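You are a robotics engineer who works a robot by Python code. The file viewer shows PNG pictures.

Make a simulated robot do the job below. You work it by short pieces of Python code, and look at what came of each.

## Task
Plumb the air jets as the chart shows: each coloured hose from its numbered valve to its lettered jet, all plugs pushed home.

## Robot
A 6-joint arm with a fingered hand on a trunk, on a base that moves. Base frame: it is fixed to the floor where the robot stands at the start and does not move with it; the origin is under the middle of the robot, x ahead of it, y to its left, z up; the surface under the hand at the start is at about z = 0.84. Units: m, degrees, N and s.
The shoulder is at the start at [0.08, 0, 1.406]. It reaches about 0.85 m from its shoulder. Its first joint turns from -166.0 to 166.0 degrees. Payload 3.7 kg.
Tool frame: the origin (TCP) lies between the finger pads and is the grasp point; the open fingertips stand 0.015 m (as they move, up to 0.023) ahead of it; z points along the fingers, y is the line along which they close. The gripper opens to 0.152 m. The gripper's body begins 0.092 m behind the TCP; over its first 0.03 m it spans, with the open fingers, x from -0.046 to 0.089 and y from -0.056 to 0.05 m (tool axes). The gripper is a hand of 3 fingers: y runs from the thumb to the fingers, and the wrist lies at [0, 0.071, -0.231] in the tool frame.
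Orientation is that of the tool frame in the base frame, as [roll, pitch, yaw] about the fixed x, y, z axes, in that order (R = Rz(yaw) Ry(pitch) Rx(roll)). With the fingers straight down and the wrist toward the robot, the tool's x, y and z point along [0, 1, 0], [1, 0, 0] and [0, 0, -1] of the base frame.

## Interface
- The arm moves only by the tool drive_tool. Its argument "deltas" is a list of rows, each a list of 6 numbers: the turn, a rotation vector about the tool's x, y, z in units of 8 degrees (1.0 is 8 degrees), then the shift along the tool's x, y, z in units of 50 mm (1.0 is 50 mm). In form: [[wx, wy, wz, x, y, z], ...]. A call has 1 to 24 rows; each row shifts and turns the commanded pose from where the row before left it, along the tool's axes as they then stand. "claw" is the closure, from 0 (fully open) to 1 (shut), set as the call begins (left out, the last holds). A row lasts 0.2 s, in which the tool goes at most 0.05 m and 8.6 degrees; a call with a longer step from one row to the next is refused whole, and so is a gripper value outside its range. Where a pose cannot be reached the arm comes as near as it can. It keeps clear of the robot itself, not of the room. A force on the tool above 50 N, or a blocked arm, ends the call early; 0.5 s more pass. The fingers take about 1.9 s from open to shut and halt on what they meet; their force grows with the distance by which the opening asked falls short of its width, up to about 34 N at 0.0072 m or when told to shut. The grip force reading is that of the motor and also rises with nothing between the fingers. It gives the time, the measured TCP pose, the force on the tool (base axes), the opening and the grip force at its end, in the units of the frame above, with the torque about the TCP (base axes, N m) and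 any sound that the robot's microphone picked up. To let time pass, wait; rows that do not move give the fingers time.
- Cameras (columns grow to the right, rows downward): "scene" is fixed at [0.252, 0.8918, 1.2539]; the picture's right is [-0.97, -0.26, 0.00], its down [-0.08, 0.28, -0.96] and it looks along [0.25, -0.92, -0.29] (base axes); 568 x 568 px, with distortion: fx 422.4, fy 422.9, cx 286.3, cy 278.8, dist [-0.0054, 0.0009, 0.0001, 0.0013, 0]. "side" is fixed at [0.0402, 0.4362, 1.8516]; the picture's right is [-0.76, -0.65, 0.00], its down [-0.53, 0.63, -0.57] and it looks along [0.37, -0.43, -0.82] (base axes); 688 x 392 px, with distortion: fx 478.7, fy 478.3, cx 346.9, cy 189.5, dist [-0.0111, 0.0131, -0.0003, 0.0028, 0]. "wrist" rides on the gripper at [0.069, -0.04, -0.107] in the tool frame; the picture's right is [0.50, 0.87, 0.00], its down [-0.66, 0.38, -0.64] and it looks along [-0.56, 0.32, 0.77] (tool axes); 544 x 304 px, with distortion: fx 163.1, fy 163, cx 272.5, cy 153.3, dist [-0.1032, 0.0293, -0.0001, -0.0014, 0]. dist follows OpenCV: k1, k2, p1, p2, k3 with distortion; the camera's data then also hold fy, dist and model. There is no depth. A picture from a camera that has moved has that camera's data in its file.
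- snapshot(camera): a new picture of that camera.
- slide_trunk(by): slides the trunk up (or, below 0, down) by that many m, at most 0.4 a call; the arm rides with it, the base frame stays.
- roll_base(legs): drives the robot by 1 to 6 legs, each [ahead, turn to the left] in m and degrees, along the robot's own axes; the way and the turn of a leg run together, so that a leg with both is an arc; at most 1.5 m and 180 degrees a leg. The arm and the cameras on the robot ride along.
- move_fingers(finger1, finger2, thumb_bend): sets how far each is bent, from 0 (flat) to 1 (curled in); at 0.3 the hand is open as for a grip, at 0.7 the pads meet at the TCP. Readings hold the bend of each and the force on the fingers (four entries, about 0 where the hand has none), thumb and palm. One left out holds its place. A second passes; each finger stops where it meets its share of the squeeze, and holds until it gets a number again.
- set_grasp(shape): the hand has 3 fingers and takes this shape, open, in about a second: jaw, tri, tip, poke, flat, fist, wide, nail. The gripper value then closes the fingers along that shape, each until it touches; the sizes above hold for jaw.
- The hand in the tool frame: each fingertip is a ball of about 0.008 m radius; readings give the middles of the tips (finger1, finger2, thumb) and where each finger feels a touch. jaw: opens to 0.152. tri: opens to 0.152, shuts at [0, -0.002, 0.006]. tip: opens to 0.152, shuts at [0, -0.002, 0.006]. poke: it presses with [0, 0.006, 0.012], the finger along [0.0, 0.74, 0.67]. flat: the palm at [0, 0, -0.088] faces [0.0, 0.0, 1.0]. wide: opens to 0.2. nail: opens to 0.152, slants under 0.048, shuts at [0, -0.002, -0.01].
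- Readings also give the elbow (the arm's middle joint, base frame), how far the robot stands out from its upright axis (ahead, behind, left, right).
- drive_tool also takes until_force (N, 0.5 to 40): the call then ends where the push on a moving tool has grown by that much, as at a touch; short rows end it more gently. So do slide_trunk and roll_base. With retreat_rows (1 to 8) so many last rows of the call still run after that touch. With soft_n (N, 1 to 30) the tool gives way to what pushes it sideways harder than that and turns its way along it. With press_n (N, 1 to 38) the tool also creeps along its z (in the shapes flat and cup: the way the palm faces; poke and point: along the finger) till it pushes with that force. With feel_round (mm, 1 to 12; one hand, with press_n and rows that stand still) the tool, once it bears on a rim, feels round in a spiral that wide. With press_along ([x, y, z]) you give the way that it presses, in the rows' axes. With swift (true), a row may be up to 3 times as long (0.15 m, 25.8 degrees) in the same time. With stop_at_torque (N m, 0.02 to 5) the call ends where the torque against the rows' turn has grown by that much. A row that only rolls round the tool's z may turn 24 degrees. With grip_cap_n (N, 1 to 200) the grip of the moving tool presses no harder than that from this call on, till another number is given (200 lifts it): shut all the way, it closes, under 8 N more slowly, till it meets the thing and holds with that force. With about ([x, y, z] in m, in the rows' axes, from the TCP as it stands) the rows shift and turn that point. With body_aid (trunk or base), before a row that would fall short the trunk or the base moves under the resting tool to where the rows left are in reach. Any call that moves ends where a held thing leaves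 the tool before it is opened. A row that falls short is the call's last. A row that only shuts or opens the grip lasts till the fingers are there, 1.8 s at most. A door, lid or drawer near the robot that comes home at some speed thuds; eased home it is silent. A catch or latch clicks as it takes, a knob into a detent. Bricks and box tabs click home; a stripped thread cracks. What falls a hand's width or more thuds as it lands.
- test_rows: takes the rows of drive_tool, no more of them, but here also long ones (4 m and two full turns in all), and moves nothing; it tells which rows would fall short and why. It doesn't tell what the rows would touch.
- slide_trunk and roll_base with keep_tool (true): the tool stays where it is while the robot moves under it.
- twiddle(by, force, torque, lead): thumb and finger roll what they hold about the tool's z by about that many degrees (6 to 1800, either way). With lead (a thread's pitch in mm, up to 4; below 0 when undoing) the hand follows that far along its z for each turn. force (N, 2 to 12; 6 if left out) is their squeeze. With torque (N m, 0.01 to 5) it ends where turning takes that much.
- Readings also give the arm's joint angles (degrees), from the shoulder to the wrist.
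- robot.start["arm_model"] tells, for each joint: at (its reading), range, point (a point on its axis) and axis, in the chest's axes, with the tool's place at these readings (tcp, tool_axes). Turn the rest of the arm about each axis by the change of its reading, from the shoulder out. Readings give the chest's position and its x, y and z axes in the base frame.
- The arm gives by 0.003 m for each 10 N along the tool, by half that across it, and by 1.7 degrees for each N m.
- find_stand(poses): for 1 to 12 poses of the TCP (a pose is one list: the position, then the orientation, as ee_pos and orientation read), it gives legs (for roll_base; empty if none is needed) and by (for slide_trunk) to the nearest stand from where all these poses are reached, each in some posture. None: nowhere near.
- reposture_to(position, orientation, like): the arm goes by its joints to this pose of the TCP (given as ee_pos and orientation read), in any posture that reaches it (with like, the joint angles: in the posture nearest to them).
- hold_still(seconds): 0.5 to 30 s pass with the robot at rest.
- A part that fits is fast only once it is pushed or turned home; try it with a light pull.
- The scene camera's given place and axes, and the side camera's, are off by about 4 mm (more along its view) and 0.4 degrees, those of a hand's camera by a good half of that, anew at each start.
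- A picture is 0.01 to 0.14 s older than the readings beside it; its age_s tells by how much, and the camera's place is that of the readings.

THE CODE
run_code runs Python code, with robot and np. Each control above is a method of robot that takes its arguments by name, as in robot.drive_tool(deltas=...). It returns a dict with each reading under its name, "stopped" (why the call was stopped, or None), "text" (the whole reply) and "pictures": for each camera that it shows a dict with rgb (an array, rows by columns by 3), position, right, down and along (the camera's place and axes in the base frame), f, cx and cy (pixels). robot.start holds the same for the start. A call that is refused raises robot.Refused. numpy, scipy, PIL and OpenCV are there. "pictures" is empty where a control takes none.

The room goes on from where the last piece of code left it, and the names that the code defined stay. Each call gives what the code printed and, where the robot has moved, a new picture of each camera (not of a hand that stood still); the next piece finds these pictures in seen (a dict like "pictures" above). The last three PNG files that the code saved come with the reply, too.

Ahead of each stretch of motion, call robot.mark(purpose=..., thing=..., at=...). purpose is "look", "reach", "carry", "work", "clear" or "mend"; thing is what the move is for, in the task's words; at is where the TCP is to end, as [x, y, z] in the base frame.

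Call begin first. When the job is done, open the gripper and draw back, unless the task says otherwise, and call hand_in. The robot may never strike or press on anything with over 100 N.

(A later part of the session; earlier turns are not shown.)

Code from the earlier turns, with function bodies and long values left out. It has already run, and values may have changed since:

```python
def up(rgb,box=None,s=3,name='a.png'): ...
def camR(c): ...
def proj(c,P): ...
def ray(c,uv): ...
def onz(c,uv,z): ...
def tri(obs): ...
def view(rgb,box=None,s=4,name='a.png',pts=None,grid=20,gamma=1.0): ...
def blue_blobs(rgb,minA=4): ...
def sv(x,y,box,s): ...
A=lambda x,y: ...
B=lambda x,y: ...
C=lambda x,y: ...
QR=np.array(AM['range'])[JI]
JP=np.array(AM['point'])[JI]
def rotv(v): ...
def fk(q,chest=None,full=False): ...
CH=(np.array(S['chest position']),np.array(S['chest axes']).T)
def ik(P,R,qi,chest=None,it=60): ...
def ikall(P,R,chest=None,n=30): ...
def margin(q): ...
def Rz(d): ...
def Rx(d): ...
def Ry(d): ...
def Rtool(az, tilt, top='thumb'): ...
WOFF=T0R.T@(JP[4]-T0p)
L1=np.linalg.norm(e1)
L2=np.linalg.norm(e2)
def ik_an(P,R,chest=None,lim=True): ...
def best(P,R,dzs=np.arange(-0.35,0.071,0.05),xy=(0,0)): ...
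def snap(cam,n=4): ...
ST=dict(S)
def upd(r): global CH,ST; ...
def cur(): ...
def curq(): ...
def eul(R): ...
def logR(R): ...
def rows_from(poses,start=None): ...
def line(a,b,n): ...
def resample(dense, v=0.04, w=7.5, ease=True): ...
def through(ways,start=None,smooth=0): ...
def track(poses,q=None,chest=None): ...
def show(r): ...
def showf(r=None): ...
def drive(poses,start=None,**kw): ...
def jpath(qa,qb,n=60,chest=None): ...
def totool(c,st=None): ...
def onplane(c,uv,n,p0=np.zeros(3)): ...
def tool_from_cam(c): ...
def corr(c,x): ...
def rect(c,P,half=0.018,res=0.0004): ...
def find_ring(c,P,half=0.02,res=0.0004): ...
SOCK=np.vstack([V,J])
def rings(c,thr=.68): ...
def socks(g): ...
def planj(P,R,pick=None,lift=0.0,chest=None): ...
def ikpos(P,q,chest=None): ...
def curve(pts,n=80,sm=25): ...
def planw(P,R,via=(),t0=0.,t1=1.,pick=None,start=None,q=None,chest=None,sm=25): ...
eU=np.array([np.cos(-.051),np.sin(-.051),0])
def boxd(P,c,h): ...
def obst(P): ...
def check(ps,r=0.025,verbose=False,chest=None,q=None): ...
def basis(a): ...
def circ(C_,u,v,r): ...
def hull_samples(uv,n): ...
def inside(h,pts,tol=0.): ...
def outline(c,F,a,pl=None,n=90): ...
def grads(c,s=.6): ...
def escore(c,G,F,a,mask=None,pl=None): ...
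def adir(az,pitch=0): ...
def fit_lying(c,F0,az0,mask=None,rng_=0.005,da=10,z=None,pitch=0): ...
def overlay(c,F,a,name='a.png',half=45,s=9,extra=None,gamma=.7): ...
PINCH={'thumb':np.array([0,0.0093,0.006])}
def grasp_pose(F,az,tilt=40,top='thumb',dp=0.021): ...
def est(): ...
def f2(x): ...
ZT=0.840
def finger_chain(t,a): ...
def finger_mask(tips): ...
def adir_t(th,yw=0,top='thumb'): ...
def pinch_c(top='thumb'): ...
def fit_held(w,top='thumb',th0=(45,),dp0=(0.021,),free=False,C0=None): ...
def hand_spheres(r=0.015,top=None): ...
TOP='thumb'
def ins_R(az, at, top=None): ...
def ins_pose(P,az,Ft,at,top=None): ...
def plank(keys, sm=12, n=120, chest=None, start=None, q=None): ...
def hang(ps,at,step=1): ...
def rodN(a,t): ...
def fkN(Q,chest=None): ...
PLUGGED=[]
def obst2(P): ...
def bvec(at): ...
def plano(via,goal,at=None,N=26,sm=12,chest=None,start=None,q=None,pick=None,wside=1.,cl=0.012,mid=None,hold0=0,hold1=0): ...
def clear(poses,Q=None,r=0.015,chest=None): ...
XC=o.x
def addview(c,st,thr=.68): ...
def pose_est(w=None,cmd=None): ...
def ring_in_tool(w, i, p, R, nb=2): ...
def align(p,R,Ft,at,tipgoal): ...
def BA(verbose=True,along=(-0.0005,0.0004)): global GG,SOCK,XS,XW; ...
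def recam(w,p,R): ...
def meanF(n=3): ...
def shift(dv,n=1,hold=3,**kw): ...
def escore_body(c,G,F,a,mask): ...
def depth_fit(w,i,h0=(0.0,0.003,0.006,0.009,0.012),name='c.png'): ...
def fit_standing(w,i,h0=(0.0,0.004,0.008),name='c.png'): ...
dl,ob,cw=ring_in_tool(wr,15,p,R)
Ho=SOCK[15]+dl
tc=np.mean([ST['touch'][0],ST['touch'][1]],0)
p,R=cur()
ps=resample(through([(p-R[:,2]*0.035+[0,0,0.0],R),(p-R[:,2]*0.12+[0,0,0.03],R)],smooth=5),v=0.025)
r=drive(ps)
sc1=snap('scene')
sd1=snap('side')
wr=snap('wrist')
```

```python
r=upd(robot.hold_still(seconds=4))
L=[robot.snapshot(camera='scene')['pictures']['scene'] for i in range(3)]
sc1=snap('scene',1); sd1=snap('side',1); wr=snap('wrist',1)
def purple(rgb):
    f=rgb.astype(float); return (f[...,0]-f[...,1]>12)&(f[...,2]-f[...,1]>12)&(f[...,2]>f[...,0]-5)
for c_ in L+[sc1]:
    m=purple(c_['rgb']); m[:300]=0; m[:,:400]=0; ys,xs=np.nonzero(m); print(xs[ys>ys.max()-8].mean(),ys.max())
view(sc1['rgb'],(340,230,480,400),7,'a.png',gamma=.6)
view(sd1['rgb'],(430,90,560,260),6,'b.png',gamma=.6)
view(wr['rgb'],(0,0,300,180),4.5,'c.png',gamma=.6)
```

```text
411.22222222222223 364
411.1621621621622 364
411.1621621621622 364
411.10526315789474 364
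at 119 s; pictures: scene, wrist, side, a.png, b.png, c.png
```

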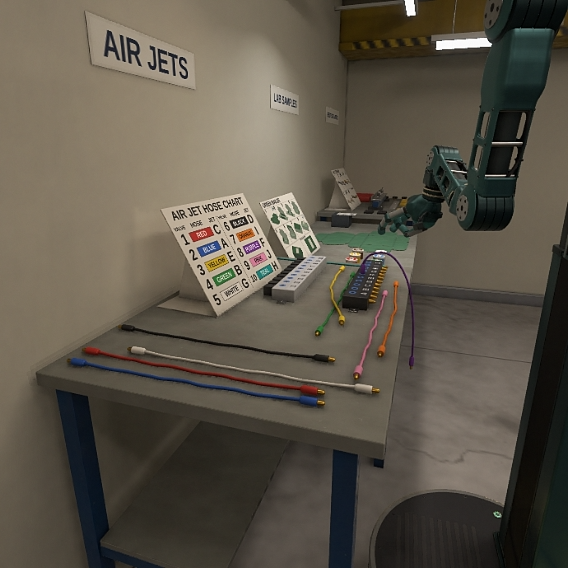

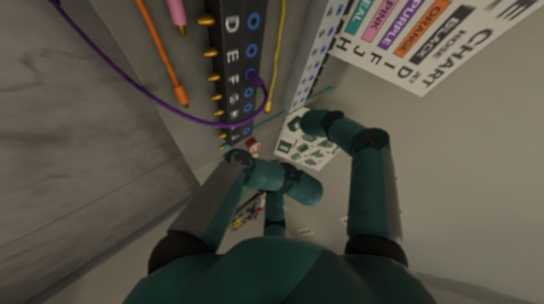

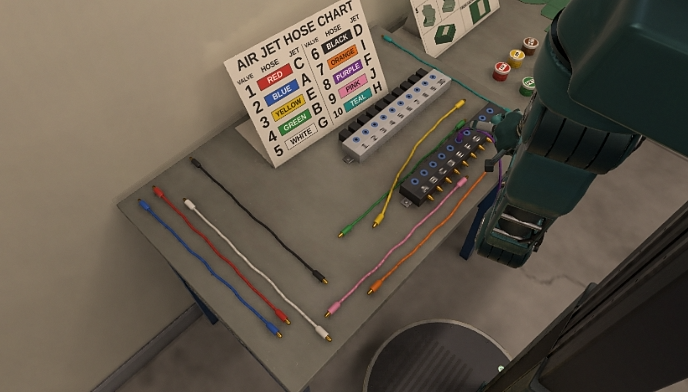

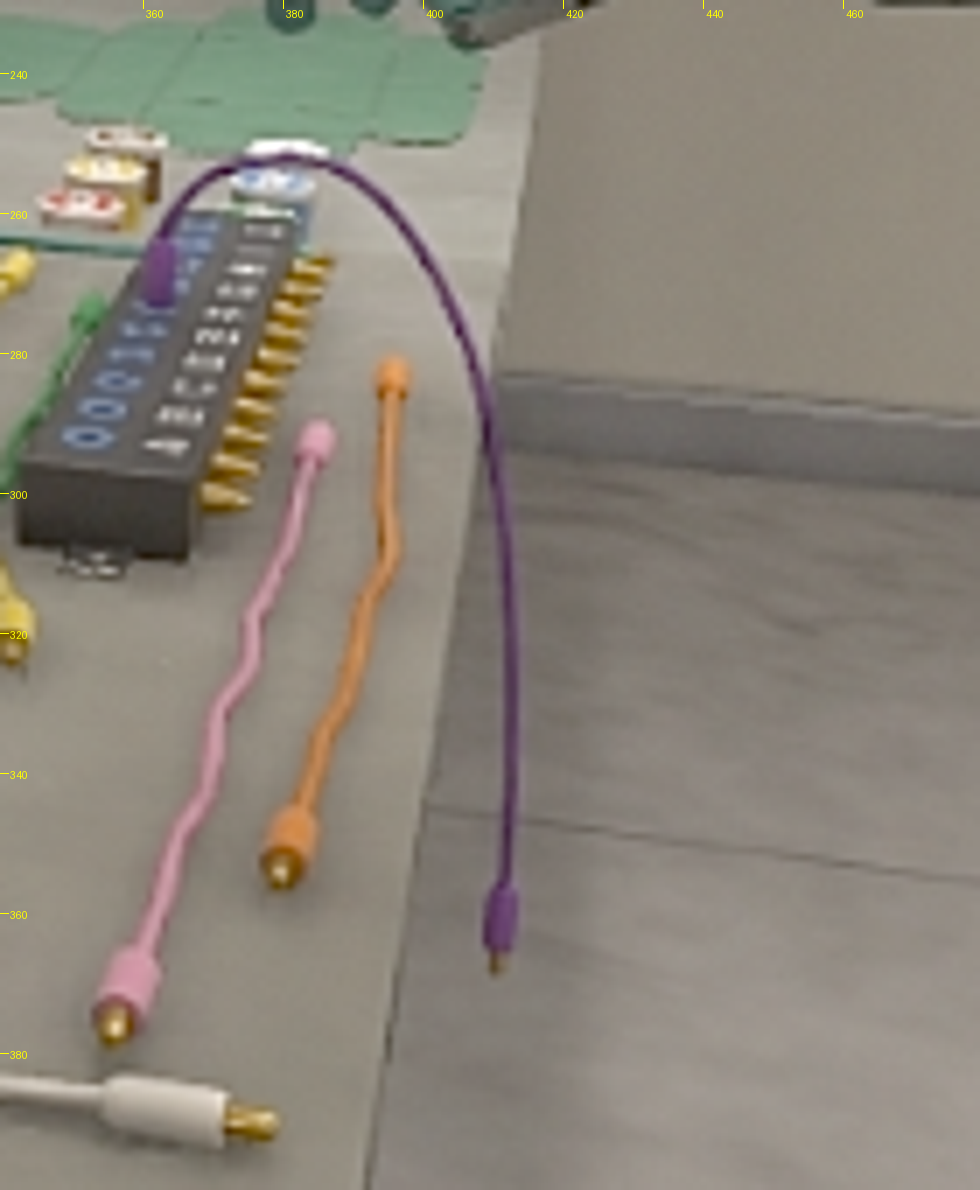

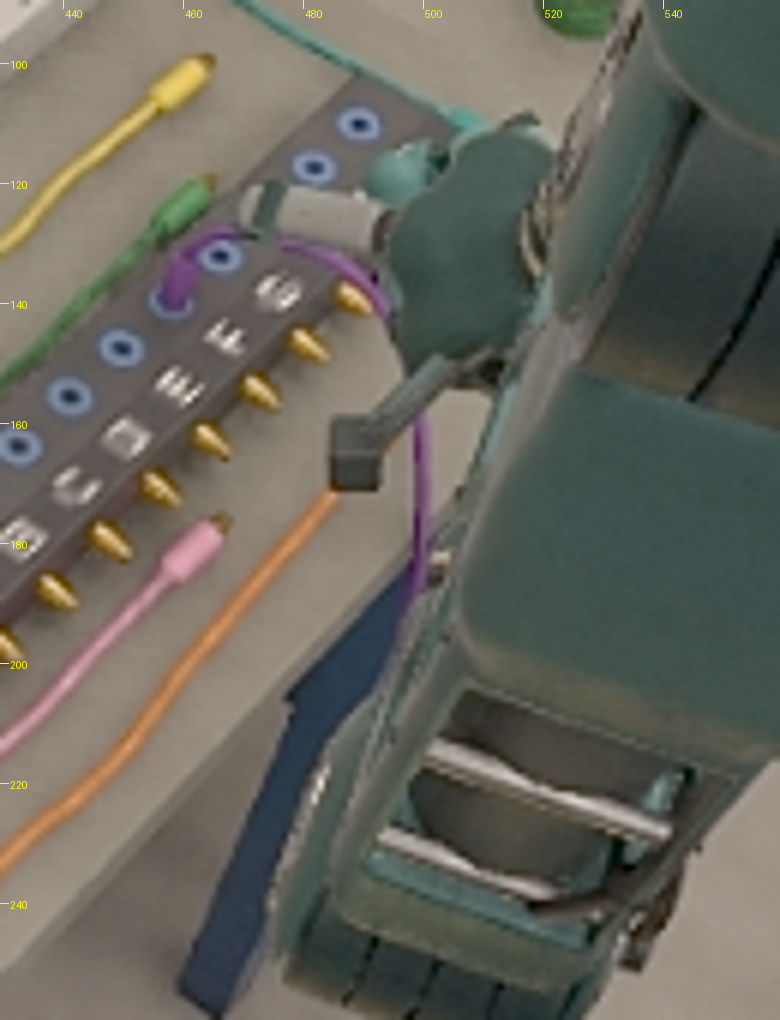

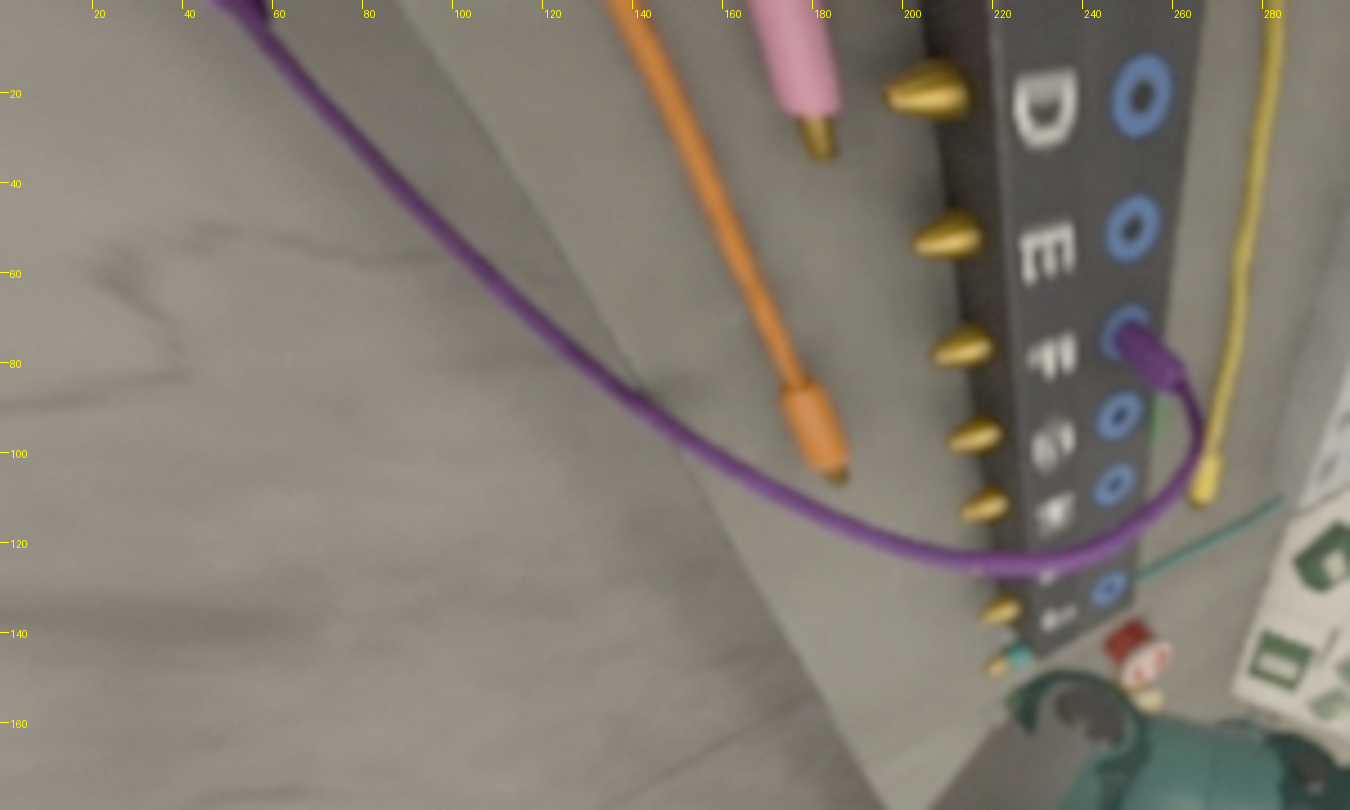

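```python
p,R=pose_est(wr); wc=corr(recam(wr,p,R),XW); scc=corr(sc1,XC)
rear,e=tri([(wc,(54.5,5)),(scc,(411.3,356.3))]); print(rear,e)
m=purple(sc1['rgb']); m[:245]=0; m[:,:355]=0; ys,xs=np.nonzero(m); sp=np.c_[xs,ys]
HP=[]
for uv in [(261,84),(265.5,97),(258,111),(240,122.5),(220,124.5),(200,121.5),(180,113),(160,102),(140,88),(120,72),(100,53),(80,32),(60,10)]:
    d=ray(wc,uv); T=np.arange(.08,.6,.001); Pp=wc['position']+T[:,None]*d; u=proj(scc,Pp); e=np.linalg.norm(u[:,None]-sp,axis=2).min(1); k=np.nonzero(e<max(.8,e.min()+.2))[0]; print(np.round(Pp[k[0]],3),np.round(Pp[k[-1]],3),round(e.min(),1))
```

```text
[ 0.1838 -0.3718  0.6212] [array([-0.3, -0. ]), array([-0.1, -0. ])]
[ 0.3   -0.33   0.962] [ 0.36  -0.401  0.897] 0.0
[ 0.316 -0.361  0.954] [ 0.342 -0.394  0.929] 0.1
[ 0.311 -0.387  0.948] [ 0.355 -0.457  0.901] 0.1
[ 0.356 -0.556  0.837] [ 0.37  -0.587  0.817] 0.0
[ 0.264 -0.393  0.935] [ 0.265 -0.398  0.931] 0.6
[ 0.246 -0.387  0.921] [ 0.248 -0.399  0.911] 0.2
[ 0.231 -0.374  0.909] [ 0.232 -0.381  0.902] 2.0
[ 0.22  -0.371  0.884] [ 0.221 -0.382  0.87 ] 0.1
[ 0.211 -0.361  0.863] [ 0.211 -0.379  0.837] 0.2
[ 0.203 -0.353  0.838] [ 0.201 -0.379  0.792] 0.1
[ 0.199 -0.338  0.825] [ 0.181 -0.474  0.538] 0.0
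[ 0.198 -0.318  0.831] [ 0.18  -0.424  0.565] 0.0
[ 0.199 -0.304  0.836] [ 0.182 -0.389  0.583] 0.0
at 119 s; pictures: none, as the robot has not moved
```

```python
PURPLE_TAIL=rear
def chest_at(x,y,h,dz): return (np.array([x,y,1.4057+dz]),Rz(h))
_obst2=obst2
def obst3(P,chest=None):
    o=_obst2(P); cp,cR=CH if chest is None else chest; q=(P-cp)@cR
    d=np.abs(np.c_[q[:,0]+.16,q[:,1]])-[.092,.11]; o['column']=np.linalg.norm(np.maximum(d,0),axis=1)+np.minimum(d.max(1),0)
    return o
def armpts(pts): return np.stack([pts[...,2,:],pts[...,3,:],(pts[...,3,:]+pts[...,4,:])/2],-2)
def quality(P,R,ch):
    b=(-99,None,None)
    for q in ik_an(np.array(P,float),R,ch):
        pts=fk(q,ch,True)[2]; Pp=np.vstack([armpts(pts),pts[4]]); d=min((v-[.06,.05,.045,.048]).min() for v in obst3(Pp,ch).values())
        m=min(margin(q),q[2]-20,d*500)
        if m>b[0]: b=(m,q,d)
    return b
DZ=np.arange(-0.4,0.071,0.035)
def scan(tasks,stand):
    for nm,P,R in tasks:
        m=np.array([quality(P,R,chest_at(*stand,dz))[0] for dz in DZ]); ok=DZ[m>3]
        print('  %-22s'%nm,('dz %+.2f..%+.2f best %d at %+.2f'%(ok.min(),ok.max(),m.max(),DZ[m.argmax()]) if len(ok) else '-- %d'%m.max()), np.round(quality(P,R,chest_at(*stand,DZ[m.argmax()]))[1]) if m.max()>-99 else '')
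def g_(nm,xy,az,tilt=45,top='thumb'): return (nm,np.array([xy[0],xy[1],.86]),Rtool(az,tilt,top))
def i_(nm,i,az,h=0.03,top='thumb',th=47): return (nm,SOCK[i]+[0,0,h+.02],Rtool(az,-th,top))
low=lambda nm,xy,az,top='thumb':(nm,np.array([xy[0],xy[1],.62]),Rtool(az,-45,top))
tasks=[g_('teal far',(.775,-.63),-4,42),i_('V10 lean -5',9,-5),g_('teal near f1',(.29,-.6),180,40,'f1'),i_('H f1 190',17,190,top='f1'),i_('H f1 150',17,150,top='f1'),
 g_('pink_l',(.31,.16),88),i_('J lean -20',19,-20),low('low pink 250',(.19,-.5),250),low('low pink 215',(.19,-.5),215),i_('V9 70',8,70),low('low purple 250',(.184,-.372),250),low('low purple 215',(.184,-.372),215),i_('V8 75',7,75),
 g_('orange_l f1',(.27,.07),88,42,'f1'),i_('V7 f1 -55',6,-55,top='f1'),g_('tail',(.55,-.08),92),i_('I 150',18,150),i_('I 200',18,200),i_('D 150',13,150),i_('D 210',13,210)]
for stand in [(0.054,-0.305,0),(0.1,-0.29,0),(0.0,-0.3,0),(0.06,-0.2,0)]:
    print(stand); scan(tasks,stand)
```

```text
(0.054, -0.305, 0)
  teal far               dz -0.22..-0.15 best 22 at -0.19 [ 36.  46.  46.  71. -33. 108.]
  V10 lean -5            dz -0.19..-0.15 best 9 at -0.15 [  26.   66.   30.   -3. -102.  159.]
  teal near f1           dz +0.02..+0.06 best 8 at +0.06 [  40.   13.   68.  -38.  -73. -164.]
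  H f1 190               dz -0.08..+0.06 best 36 at +0.06 [ 83. -25. 105.  77. -56. 130.]
  H f1 150               -- -35 [  9. -34. 109. 100.  54. 138.]
  pink_l                 dz -0.15..+0.06 best 42 at -0.01 [-56.   3.  78.  96. -32.  80.]
  J lean -20             dz +0.02..+0.06 best 12 at +0.06 [ 40.  23.  69.  -2. -99. 159.]
  low pink 250           -- 0 [  87.    9.   52.    2.  -66. -158.]
  low pink 215           dz -0.26..-0.05 best 27 at -0.08 [  98.    1.   62.    4.  -67. -135.]
  V9 70                  dz -0.05..+0.06 best 27 at +0.06 [ 12.  31.  55.  -7. -87.  98.]
  low purple 250         dz -0.26..-0.01 best 6 at -0.01 [  86.   -2.   45.    3.  -48. -158.]
  low purple 215         dz -0.19..-0.01 best 27 at -0.08 [ 108.  -19.   81.    3.  -66. -144.]
  V8 75                  dz -0.01..+0.06 best 25 at +0.06 [  7.  27.  61.  -7. -90.  98.]
  orange_l f1            dz -0.05..+0.06 best 24 at +0.06 [-52.   4.  79.  38. -91.   9.]
  V7 f1 -55              -- -99 
  tail                   dz -0.15..-0.01 best 24 at -0.05 [ -2.  25.  54.  85. -89.  78.]
  I 150                  dz -0.01..+0.06 best 16 at +0.06 [ 51. -20. 119.   3. -92. -21.]
  I 200                  dz +0.02..+0.06 best 14 at +0.06 [  67.   -6.  108.    7. -101.  -86.]
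  D 150                  -- -16 [ -20.  -28.  139.   -6. -107.   49.]
  D 210                  -- -3 [  32.  -25.  138.    7. -109.  -60.]
(0.1, -0.29, 0)
  teal far               dz -0.19..-0.12 best 20 at -0.15 [ 40.  40.  52.  74. -37. 104.]
  V10 lean -5            dz -0.12..-0.05 best 13 at -0.05 [ 29.  54.  33.  -3. -94. 156.]
  teal near f1           dz -0.15..-0.12 best 4 at -0.15 [  47.   13.  115.  -36. -107.  163.]
  H f1 190               dz -0.12..+0.06 best 38 at +0.06 [101. -23. 104.  75. -74. 127.]
  H f1 150               -- -16 [ 39. -46. 143. 132.  36.  91.]
  pink_l                 dz -0.15..+0.06 best 42 at +0.02 [-63.  -1.  74. 113. -28.  62.]
  J lean -20             dz +0.02..+0.06 best 14 at +0.06 [  46.   18.   76.   -3. -101.  153.]
  low pink 250           -- 0 [  95.   13.   47.    1.  -64. -166.]
  low pink 215           dz -0.15..-0.05 best 23 at -0.08 [ 107.    6.   56.    3.  -66. -143.]
  V9 70                  dz -0.01..+0.06 best 21 at +0.06 [ 15.  22.  71.  -7. -93.  94.]
  low purple 250         -- 1 [ 100.  -14.   86.    1.  -77. -171.]
  low purple 215         dz -0.12..-0.01 best 10 at -0.01 [ 121.   -3.   46.    3.  -48. -158.]
  V8 75                  dz -0.01..+0.06 best 19 at +0.06 [ 10.  19.  76.  -7. -95.  94.]
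  orange_l f1            dz -0.08..+0.06 best 27 at +0.06 [-57.  -3.  87.  38. -88.  14.]
  V7 f1 -55              -- -99 
  tail                   dz -0.12..+0.02 best 23 at -0.01 [  0.  17.  58.  85. -91.  75.]
  I 150                  dz -0.01..+0.06 best 22 at +0.06 [ 67. -22. 121.   4. -93. -37.]
  I 200                  dz +0.02..+0.06 best 12 at +0.06 [  78.   -6.  108.    7. -102.  -96.]
  D 150                  -- -40 [-22. -38. 128.  -6. -86.  52.]
  D 210                  -- 0 [  51.  -30.  140.    7. -109.  -78.]
(0.0, -0.3, 0)
  teal far               dz -0.33..-0.26 best 16 at -0.29 [  33.   62.   36. -119.   33.  -61.]
  V10 lean -5            -- -99 
  teal near f1           dz -0.01..+0.06 best 15 at +0.06 [  36.   23.   53.  -39.  -71. -156.]
  H f1 190               dz -0.05..+0.06 best 22 at +0.06 [ 63. -22. 103.  74. -38. 139.]
  H f1 150               -- -10 [  8. -25. 143. -59. -72. -87.]
  pink_l                 dz -0.19..+0.06 best 42 at -0.01 [-48.   8.  71.  95. -40.  79.]
  J lean -20             dz -0.01..+0.06 best 8 at +0.02 [  37.   32.   61.   -2. -100.  163.]
  low pink 250           -- 0 [  77.    3.   85.    3.  -92. -147.]
  low pink 215           dz -0.26..-0.05 best 27 at -0.08 [  86.    2.   62.    5.  -66. -123.]
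  V9 70                  dz -0.08..+0.02 best 22 at -0.01 [ 11.  42.  49.  -7. -93.  99.]
  low purple 250         dz -0.26..-0.01 best 6 at -0.26 [  70.  -18.  121.    3. -106. -139.]
  low purple 215         dz -0.29..-0.01 best 34 at -0.05 [  85.  -15.   68.    5.  -56. -123.]
  V8 75                  dz -0.08..+0.06 best 26 at +0.02 [  7.  40.  47.  -7. -87.  98.]
  orange_l f1            dz -0.01..+0.06 best 21 at +0.06 [-44.   9.  72.  36. -94.   2.]
  V7 f1 -55              -- -99 
  tail                   dz -0.19..-0.08 best 24 at -0.12 [ -1.  34.  54.  85. -91.  87.]
  I 150                  dz -0.01..+0.06 best 21 at +0.06 [ 41. -13. 114.   1. -94. -11.]
  I 200                  dz +0.02..+0.06 best 15 at +0.06 [ 57.  -1. 102.   7. -99. -76.]
  D 150                  dz -0.01..+0.02 best 5 at -0.01 [ -13.  -18.  133.   -5. -110.   41.]
  D 210                  dz -0.01..+0.06 best 11 at +0.02 [  25.  -17.  125.    6. -103.  -53.]
(0.06, -0.2, 0)
  teal far               dz -0.33..-0.33 best 4 at -0.33 [  44.   71.   25. -108.   42.  -73.]
  V10 lean -5            -- -99 
  teal near f1           dz -0.15..+0.06 best 6 at +0.06 [  51.   30.   40.  -40.  -58. -165.]
  H f1 190               dz -0.22..+0.06 best 38 at +0.06 [ 87.  -9.  93.  74. -61. 134.]
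  H f1 150               dz -0.12..+0.06 best 13 at +0.06 [ 58. -25. 105. 132.  10.  91.]
  pink_l                 dz -0.19..+0.06 best 42 at +0.06 [-42.  -6.  71. 107. -49.  60.]
  J lean -20             dz -0.05..+0.06 best 21 at +0.02 [ 50.  38.  50.  -3. -94. 150.]
  low pink 250           -- 0 [  88.   24.   46.    2.  -75. -159.]
  low pink 215           dz -0.29..-0.12 best 26 at -0.12 [  97.   19.   46.    4.  -69. -133.]
  V9 70                  dz -0.08..+0.06 best 25 at +0.02 [ 24.  36.  53.  -7. -89.  86.]
  low purple 250         dz -0.26..-0.05 best 6 at -0.05 [  89.   11.   39.    2.  -55. -160.]
  low purple 215         dz -0.26..-0.05 best 31 at -0.08 [ 102.   -2.   67.    4.  -68. -138.]
  V8 75                  dz -0.05..+0.06 best 30 at +0.06 [ 20.  32.  53.  -7. -85.  85.]
  orange_l f1            dz +0.02..+0.06 best 14 at +0.06 [ -37.  -10.   93.   35. -100.   -3.]
  V7 f1 -55              -- -99 
  tail                   dz -0.15..-0.01 best 13 at -0.01 [  13.   31.   34.   79. -101.   63.]
  I 150                  dz -0.01..+0.06 best 19 at +0.06 [ 67.  -6. 107.   4. -96. -36.]
  I 200                  dz +0.02..+0.06 best 16 at +0.06 [ 74.  10.  88.   7. -99. -93.]
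  D 150                  -- -6 [  28.  -25.  146.   -0. -113.    2.]
  D 210                  dz +0.02..+0.06 best 14 at +0.06 [  58.  -14.  115.    7. -100.  -86.]
at 119 s; pictures: none, as the robot has not moved
```

```python
obst2=obst3
robot.mark(purpose='reach',thing='teal hose, far plug',at=[0.765,-0.63,0.861])
r=upd(robot.roll_base(legs=[[0,-76],[0.306,0],[0,76]])); show(r); print(r['robot x, y, heading'],r['stands out'])
sc1=snap('scene'); sd1=snap('side'); wr=snap('wrist')
view(wr['rgb'],None,2.6,'a.png',gamma=.7)
```

```text
t 128.0 stop None pos [0.3436, -0.6378, 1.015] rpy [131.6, -0.9, 60.2] F [0.2, 0.6, -0.2] w 0.0401 ff 0.1 q [73.9, 1.8, 0.0, 115.0, 7.0, -111.2, -40.7] chest [0.0697, -0.2976, 1.4758]
[0.0683, -0.298, 0.7] [0.315, 0.268, 0.304, 0.398]
at 128 s; pictures: scene, wrist, side, a.png
```

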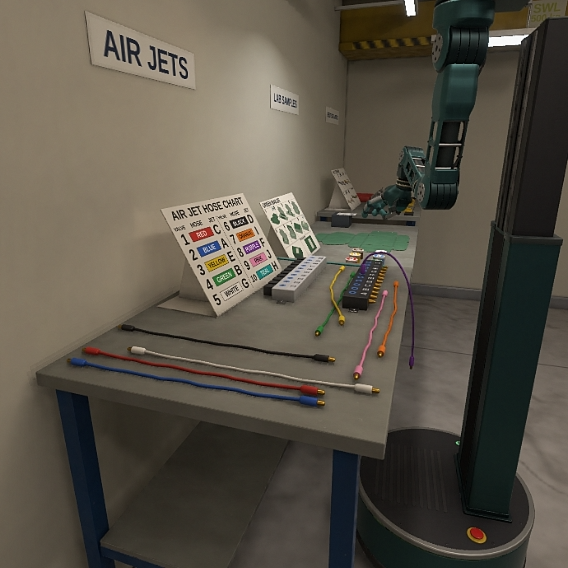

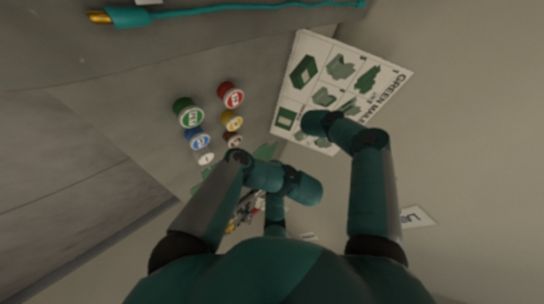

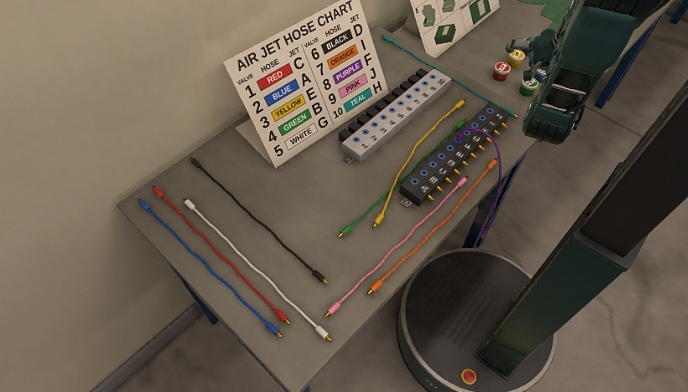

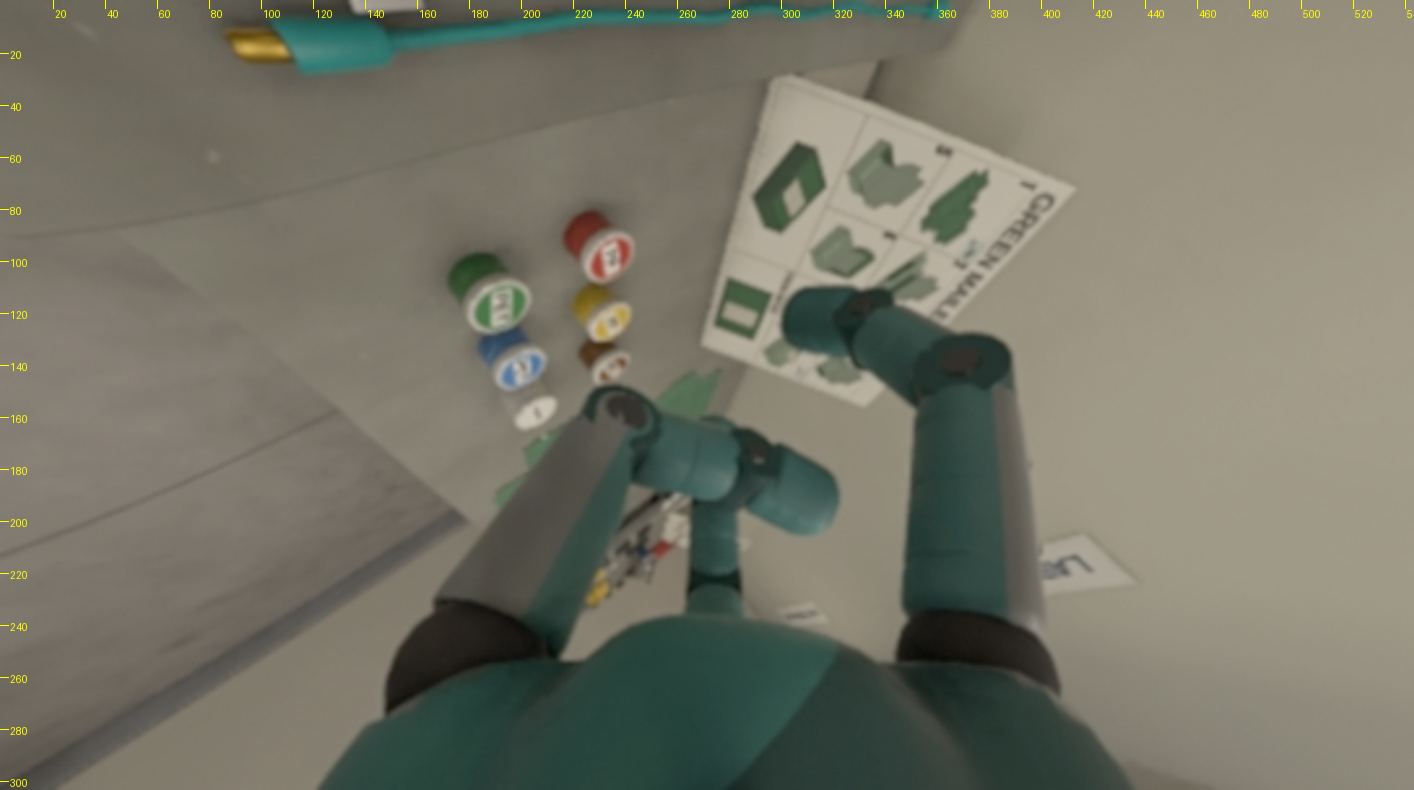

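```python
p,R=pose_est(wr); wc=corr(recam(wr,p,R),XW); scc=corr(sc1,XC); sdc1=corr(sd1,XS)
print('BL',tri([(wc,(296.5,28)),(sdc1,(436,59))]),onz(wc,(296.5,28),.84))
print('TL',tri([(wc,(413.5,71)),(scc,(259.3,202.3))]))
print('BR',tri([(wc,(269,132)),(scc,(320,246.5))]))
print('TR',tri([(wc,(332,156)),(scc,(291,191.8))]))
print('seam',onz(wc,(10,89),.84),onz(wc,(200,49),.84),onz(wc,(350,21),.84))
print('chart1 top right',tri([(sdc1,(359.5,-1)),(scc,(242.7,193))]),'bottom right',onz(sdc1,(388,93),.84),onz(scc,(280.7,268.5),.84))
TF,taz,s=fit_lying(sdc1,(0.795,-0.63,.847),-4,rng_=.012,da=20); print(TF,taz,s); overlay(sdc1,TF,adir(taz),'a.png',half=40,s=12)
TN,tnaz,s=fit_lying(wc,onz(wc,(111,17),.847),180); print(TN,tnaz,s); overlay(wc,TN,adir(tnaz),'b.png',half=50,s=8)
```

```text
BL (array([ 0.6135, -0.6865,  0.8069]), [array([1.9, 2.6]), array([-0.3,  2.2])]) [ 0.5619 -0.659   0.84  ]
TL (array([ 0.7869, -0.6962,  1.0414]), [array([0.3, 0.3]), array([-0. ,  0.3])])
BR (array([ 0.6165, -1.1074,  0.7834]), [array([0.2, 0.1]), array([0.1, 0.2])])
TR (array([ 0.7671, -1.117 ,  1.042 ]), [array([0.1, 0.1]), array([-0. ,  0.2])])
seam [ 0.2055 -0.6426  0.84  ] [ 0.3705 -0.6503  0.84  ] [ 0.7741 -0.6741  0.84  ]
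chart1 top right (array([ 0.7508, -0.4448,  1.1001]), [array([-2.8, -2.1]), array([2.4, 1.3])]) bottom right [ 0.6224 -0.443   0.84  ] [ 0.6437 -0.4942  0.84  ]
[ 0.7841 -0.6328  0.847 ] -2.769459079369517 0.7661489388142836
[ 0.2967 -0.6008  0.847 ] 175.61675479484933 0.6728161024164118
at 128 s; pictures: a.png, b.png
```

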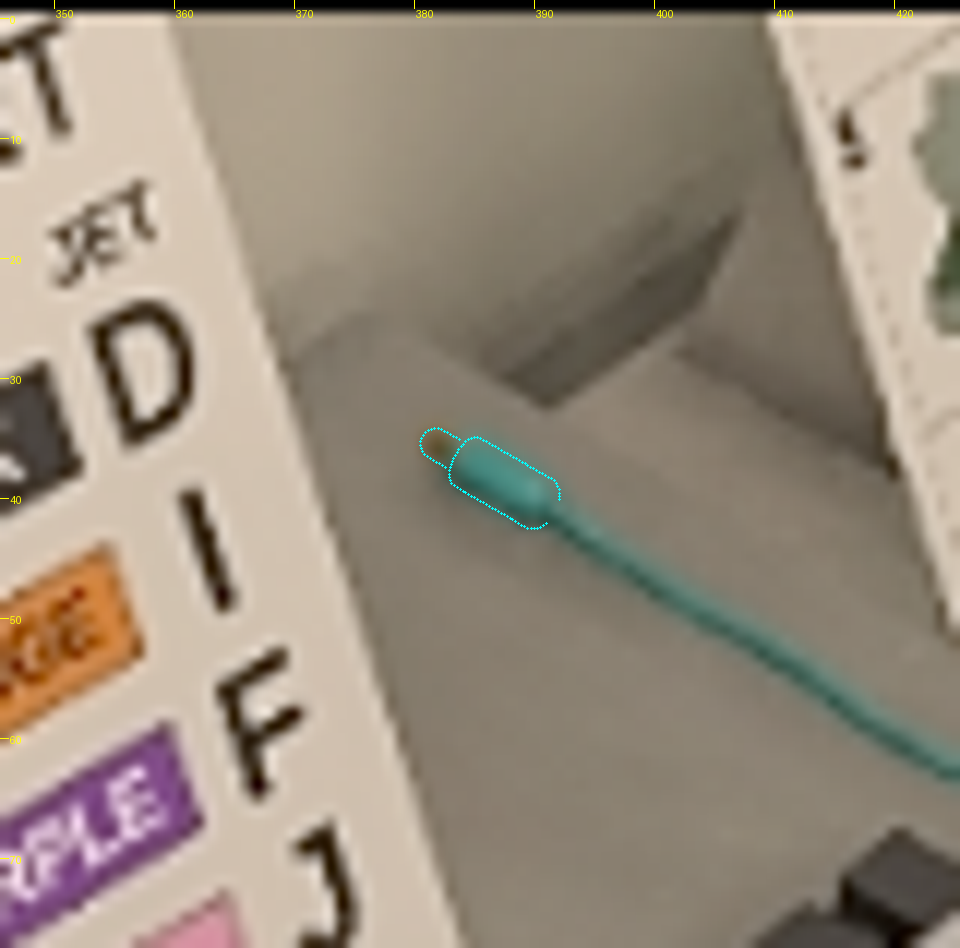

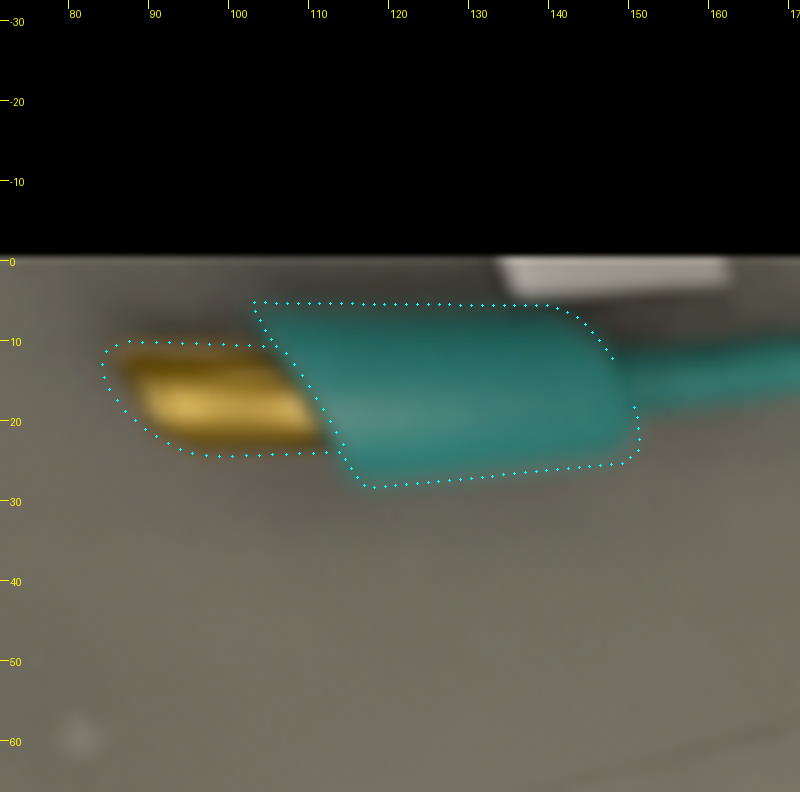

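```python
def plate(P,c0,c1,c2):
    e=c1-c0; Le=np.linalg.norm(e); e=e/Le; s_=c2-c0; s_=s_-e*(s_@e); Ls=np.linalg.norm(s_); s_=s_/Ls
    a=np.clip((P-c0)@e,0,Le); b=np.clip((P-c0)@s_,0,Ls); return np.linalg.norm(P-(c0+a[:,None]*e+b[:,None]*s_),axis=1)
ar=lambda *x:np.array(x,float)
def obst(P):
    vc=(SOCK[0]+SOCK[9])/2; jc=(SOCK[10]+SOCK[19])/2
    return {'table':boxd(P,ar(.554,-.158,ZT-.02),ar(.331,.495,.02)),'table2':boxd(P,ar(.52,-1.2,.775),ar(.34,.53,.02)),
       'leg':boxd(P,ar(.265,-.615,.4),ar(.022,.022,.4)),
       'valve':boxd(P,vc-eU*.0055-[0,0,.02],ar(.042,.195,.02)),
       'jet':np.minimum(boxd(P,jc-eU*.0155-[0,0,.02],ar(.032,.195,.02)),boxd(P,jc-eU*.057-[0,0,.018],ar(.01,.172,.006))),
       'wall':-(P-ar(.915,.1,0))@eU,
       'chart':plate(P,ar(.681,-.025,.842),ar(.622,-.445,.842),ar(.827,-.046,1.105)),
       'chart2':plate(P,ar(.63,-.696,.79),ar(.615,-1.11,.79),ar(.787,-.696,1.042))}
PINCH['thumb']=np.array([0,0.0077,0.0075])
def grasp_pose(F,az,tilt=45,dp=0.021):
    R=Rtool(az,tilt,TOP); P=np.array(F)-adir(az)*dp-R@PINCH[TOP]; return P,R
for tilt in (46,50,53):
    Pg,Rg=grasp_pose(TF+[0,0,.002],taz,tilt)
    for dz in (-.12,-.15,-.18,-.21):
        ch=(CH[0]*[1,1,0]+[0,0,1.4057+dz],CH[1]); m,q,d=quality(Pg,Rg,ch)
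        if q is not None: print(tilt,dz,np.round(q),round(m),clear([(Pg,Rg)],np.array([q]),.0195,ch))
```

```text
46 -0.12 [  40.   47.   25.  -74.   38. -113.] 5 {'table': (-0.0011, 0, 0), 'table2': (0.0483, 0, 1), 'valve': (0.0542, 0, 15), 'chart2': (0.0074, 0, 13)}
46 -0.15 [ 40.  43.  42.  91. -36.  86.] 22 {'table': (-0.0011, 0, 0), 'table2': (0.0483, 0, 1), 'valve': (0.0542, 0, 15), 'chart2': (0.0074, 0, 13)}
46 -0.18 [  40.   41.   51. -100.   37.  -80.] 15 {'table': (-0.0011, 0, 0), 'table2': (0.0483, 0, 1), 'valve': (0.0463, 0, 18), 'jet': (0.0469, 0, 17), 'chart2': (0.0074, 0, 13), 'plugs': (0.0309, 0, 16)}
46 -0.21 [  40.   41.   58. -109.   39.  -70.] 4 {'table': (-0.0011, 0, 0), 'table2': (0.0483, 0, 1), 'valve': (0.0359, 0, 18), 'jet': (0.0259, 0, 16), 'chart2': (0.0074, 0, 13), 'plugs': (0.0087, 0, 16)}
50 -0.12 [  40.   50.   16.  -62.   43. -126.] -4 {'table': (-0.0014, 0, 1), 'table2': (0.0474, 0, 1), 'valve': (0.0405, 0, 15), 'chart2': (0.0123, 0, 13)}
50 -0.15 [ 40.  42.  40. 100. -38.  77.] 20 {'table': (-0.0014, 0, 1), 'table2': (0.0474, 0, 1), 'valve': (0.0405, 0, 15), 'chart2': (0.0123, 0, 13)}
50 -0.18 [ 40.  40.  50. -91.  37. -89.] 13 {'table': (-0.0014, 0, 1), 'table2': (0.0474, 0, 1), 'valve': (0.0365, 0, 18), 'jet': (0.0359, 0, 17), 'chart2': (0.0123, 0, 13), 'plugs': (0.0263, 0, 16)}
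50 -0.21 [  40.   39.   58. -100.   38.  -78.] 2 {'table': (-0.0014, 0, 1), 'table2': (0.0474, 0, 1), 'valve': (0.026, 0, 18), 'jet': (0.0179, 0, 17), 'chart2': (0.0123, 0, 13), 'plugs': (0.0042, 0, 16)}
53 -0.15 [ 41.  42.  38. 108. -39.  70.] 15 {'table': (-0.0021, 0, 1), 'table2': (0.0467, 0, 1), 'valve': (0.0302, 0, 15), 'jet': (0.0553, 0, 17), 'chart2': (0.0156, 0, 13), 'plugs': (0.0597, 0, 16)}
53 -0.18 [ 41.  39.  49. -83.  38. -96.] 12 {'table': (-0.0021, 0, 1), 'table2': (0.0467, 0, 1), 'valve': (0.0299, 0, 18), 'jet': (0.0288, 0, 17), 'chart2': (0.0156, 0, 13), 'plugs': (0.0243, 0, 16)}
53 -0.21 [ 41.  39.  57. -93.  37. -84.] 1 {'table': (-0.0021, 0, 1), 'table2': (0.0467, 0, 1), 'valve': (0.0196, 0, 18), 'jet': (0.0097, 0, 17), 'chart2': (0.0156, 0, 13), 'plugs': (0.0022, 0, 16)}
at 128 s; pictures: none, as the robot has not moved
```

```python
sd=snap('side'); sc=snap('scene'); wr=snap('wrist')
view(sd['rgb'],None,2,'a.png',grid=50); view(sc['rgb'],(0,150,568,480),2.4,'b.png',grid=50); view(wr['rgb'],None,2.4,'c.png',grid=50,gamma=.8)
show(ST); showf(); print(QR, JP, L1, L2, WOFF)
print(robot.start['arm_model'])
```

```text
t 128.0 stop None pos [0.3436, -0.6378, 1.015] rpy [131.6, -0.9, 60.2] F [0.2, 0.6, -0.2] w 0.0401 ff 0.1 q [73.9, 1.8, 0.0, 115.0, 7.0, -111.2, -40.7] chest [0.0697, -0.2976, 1.4758]
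bend [0.57, 0.57, 0.99] forces [0.0, 0.0, 0.0, 0.1, 0.0, 0.0] tips [[0.0274, 0.0153, 0.0066], [-0.0283, 0.0162, 0.0059], [0.0001, 0.0282, -0.0396]] {}
[[-164.  164.]
 [ -66.  124.]
 [   2.  147.]
 [-164.  164.]
 [-115.   55.]
 [-172.  172.]] [[ 0.0799  0.0002  0.0983]
 [ 0.0799  0.0002  0.0001]
 [ 0.3489 -0.2091 -0.0394]
 [ 0.4091 -0.256  -0.0887]
 [ 0.5473 -0.3635 -0.1202]
 [ 0.5023 -0.3636 -0.1738]] 0.34311476214234793 0.2640654464332659 [ 0.0001  0.0707 -0.2305]
{'at': [37.89, 77.52, 0.0, 2.29, -25.08, -111.34, -40.47], 'range': [[-164.0, 164.0], [-66.0, 124.0], [0.0, 0.0], [2.0, 147.0], [-164.0, 164.0], [-115.0, 55.0], [-172.0, 172.0]], 'point': [[0.0799, 0.0002, 0.0983], [0.0799, 0.0002, 0.0001], [0.1588, -0.0612, -0.022], [0.3489, -0.2091, -0.0394], [0.4091, -0.256, -0.0887], [0.5473, -0.3635, -0.1202], [0.5023, -0.3636, -0.1738]], 'axis': [[0.0, -0.0001, -1.0], [-0.6142, -0.7892, 0.0001], [0.0, 0.0, 0.0], [-0.6142, -0.7892, 0.0001], [0.7767, -0.6045, -0.1767], [-0.4971, -0.7607, 0.4173], [-0.6428, -0.0001, -0.766]], 'slides': [False, False, False, False, False, False, False], 'tcp': [0.4766, -0.3636, -0.3507], 'tool_axes': [[0.0, 1.0, -0.0001], [1.0, 0.0, 0.0], [0.0, -0.0001, -1.0]]}
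at 128 s; pictures: a.png, b.png, c.png
```

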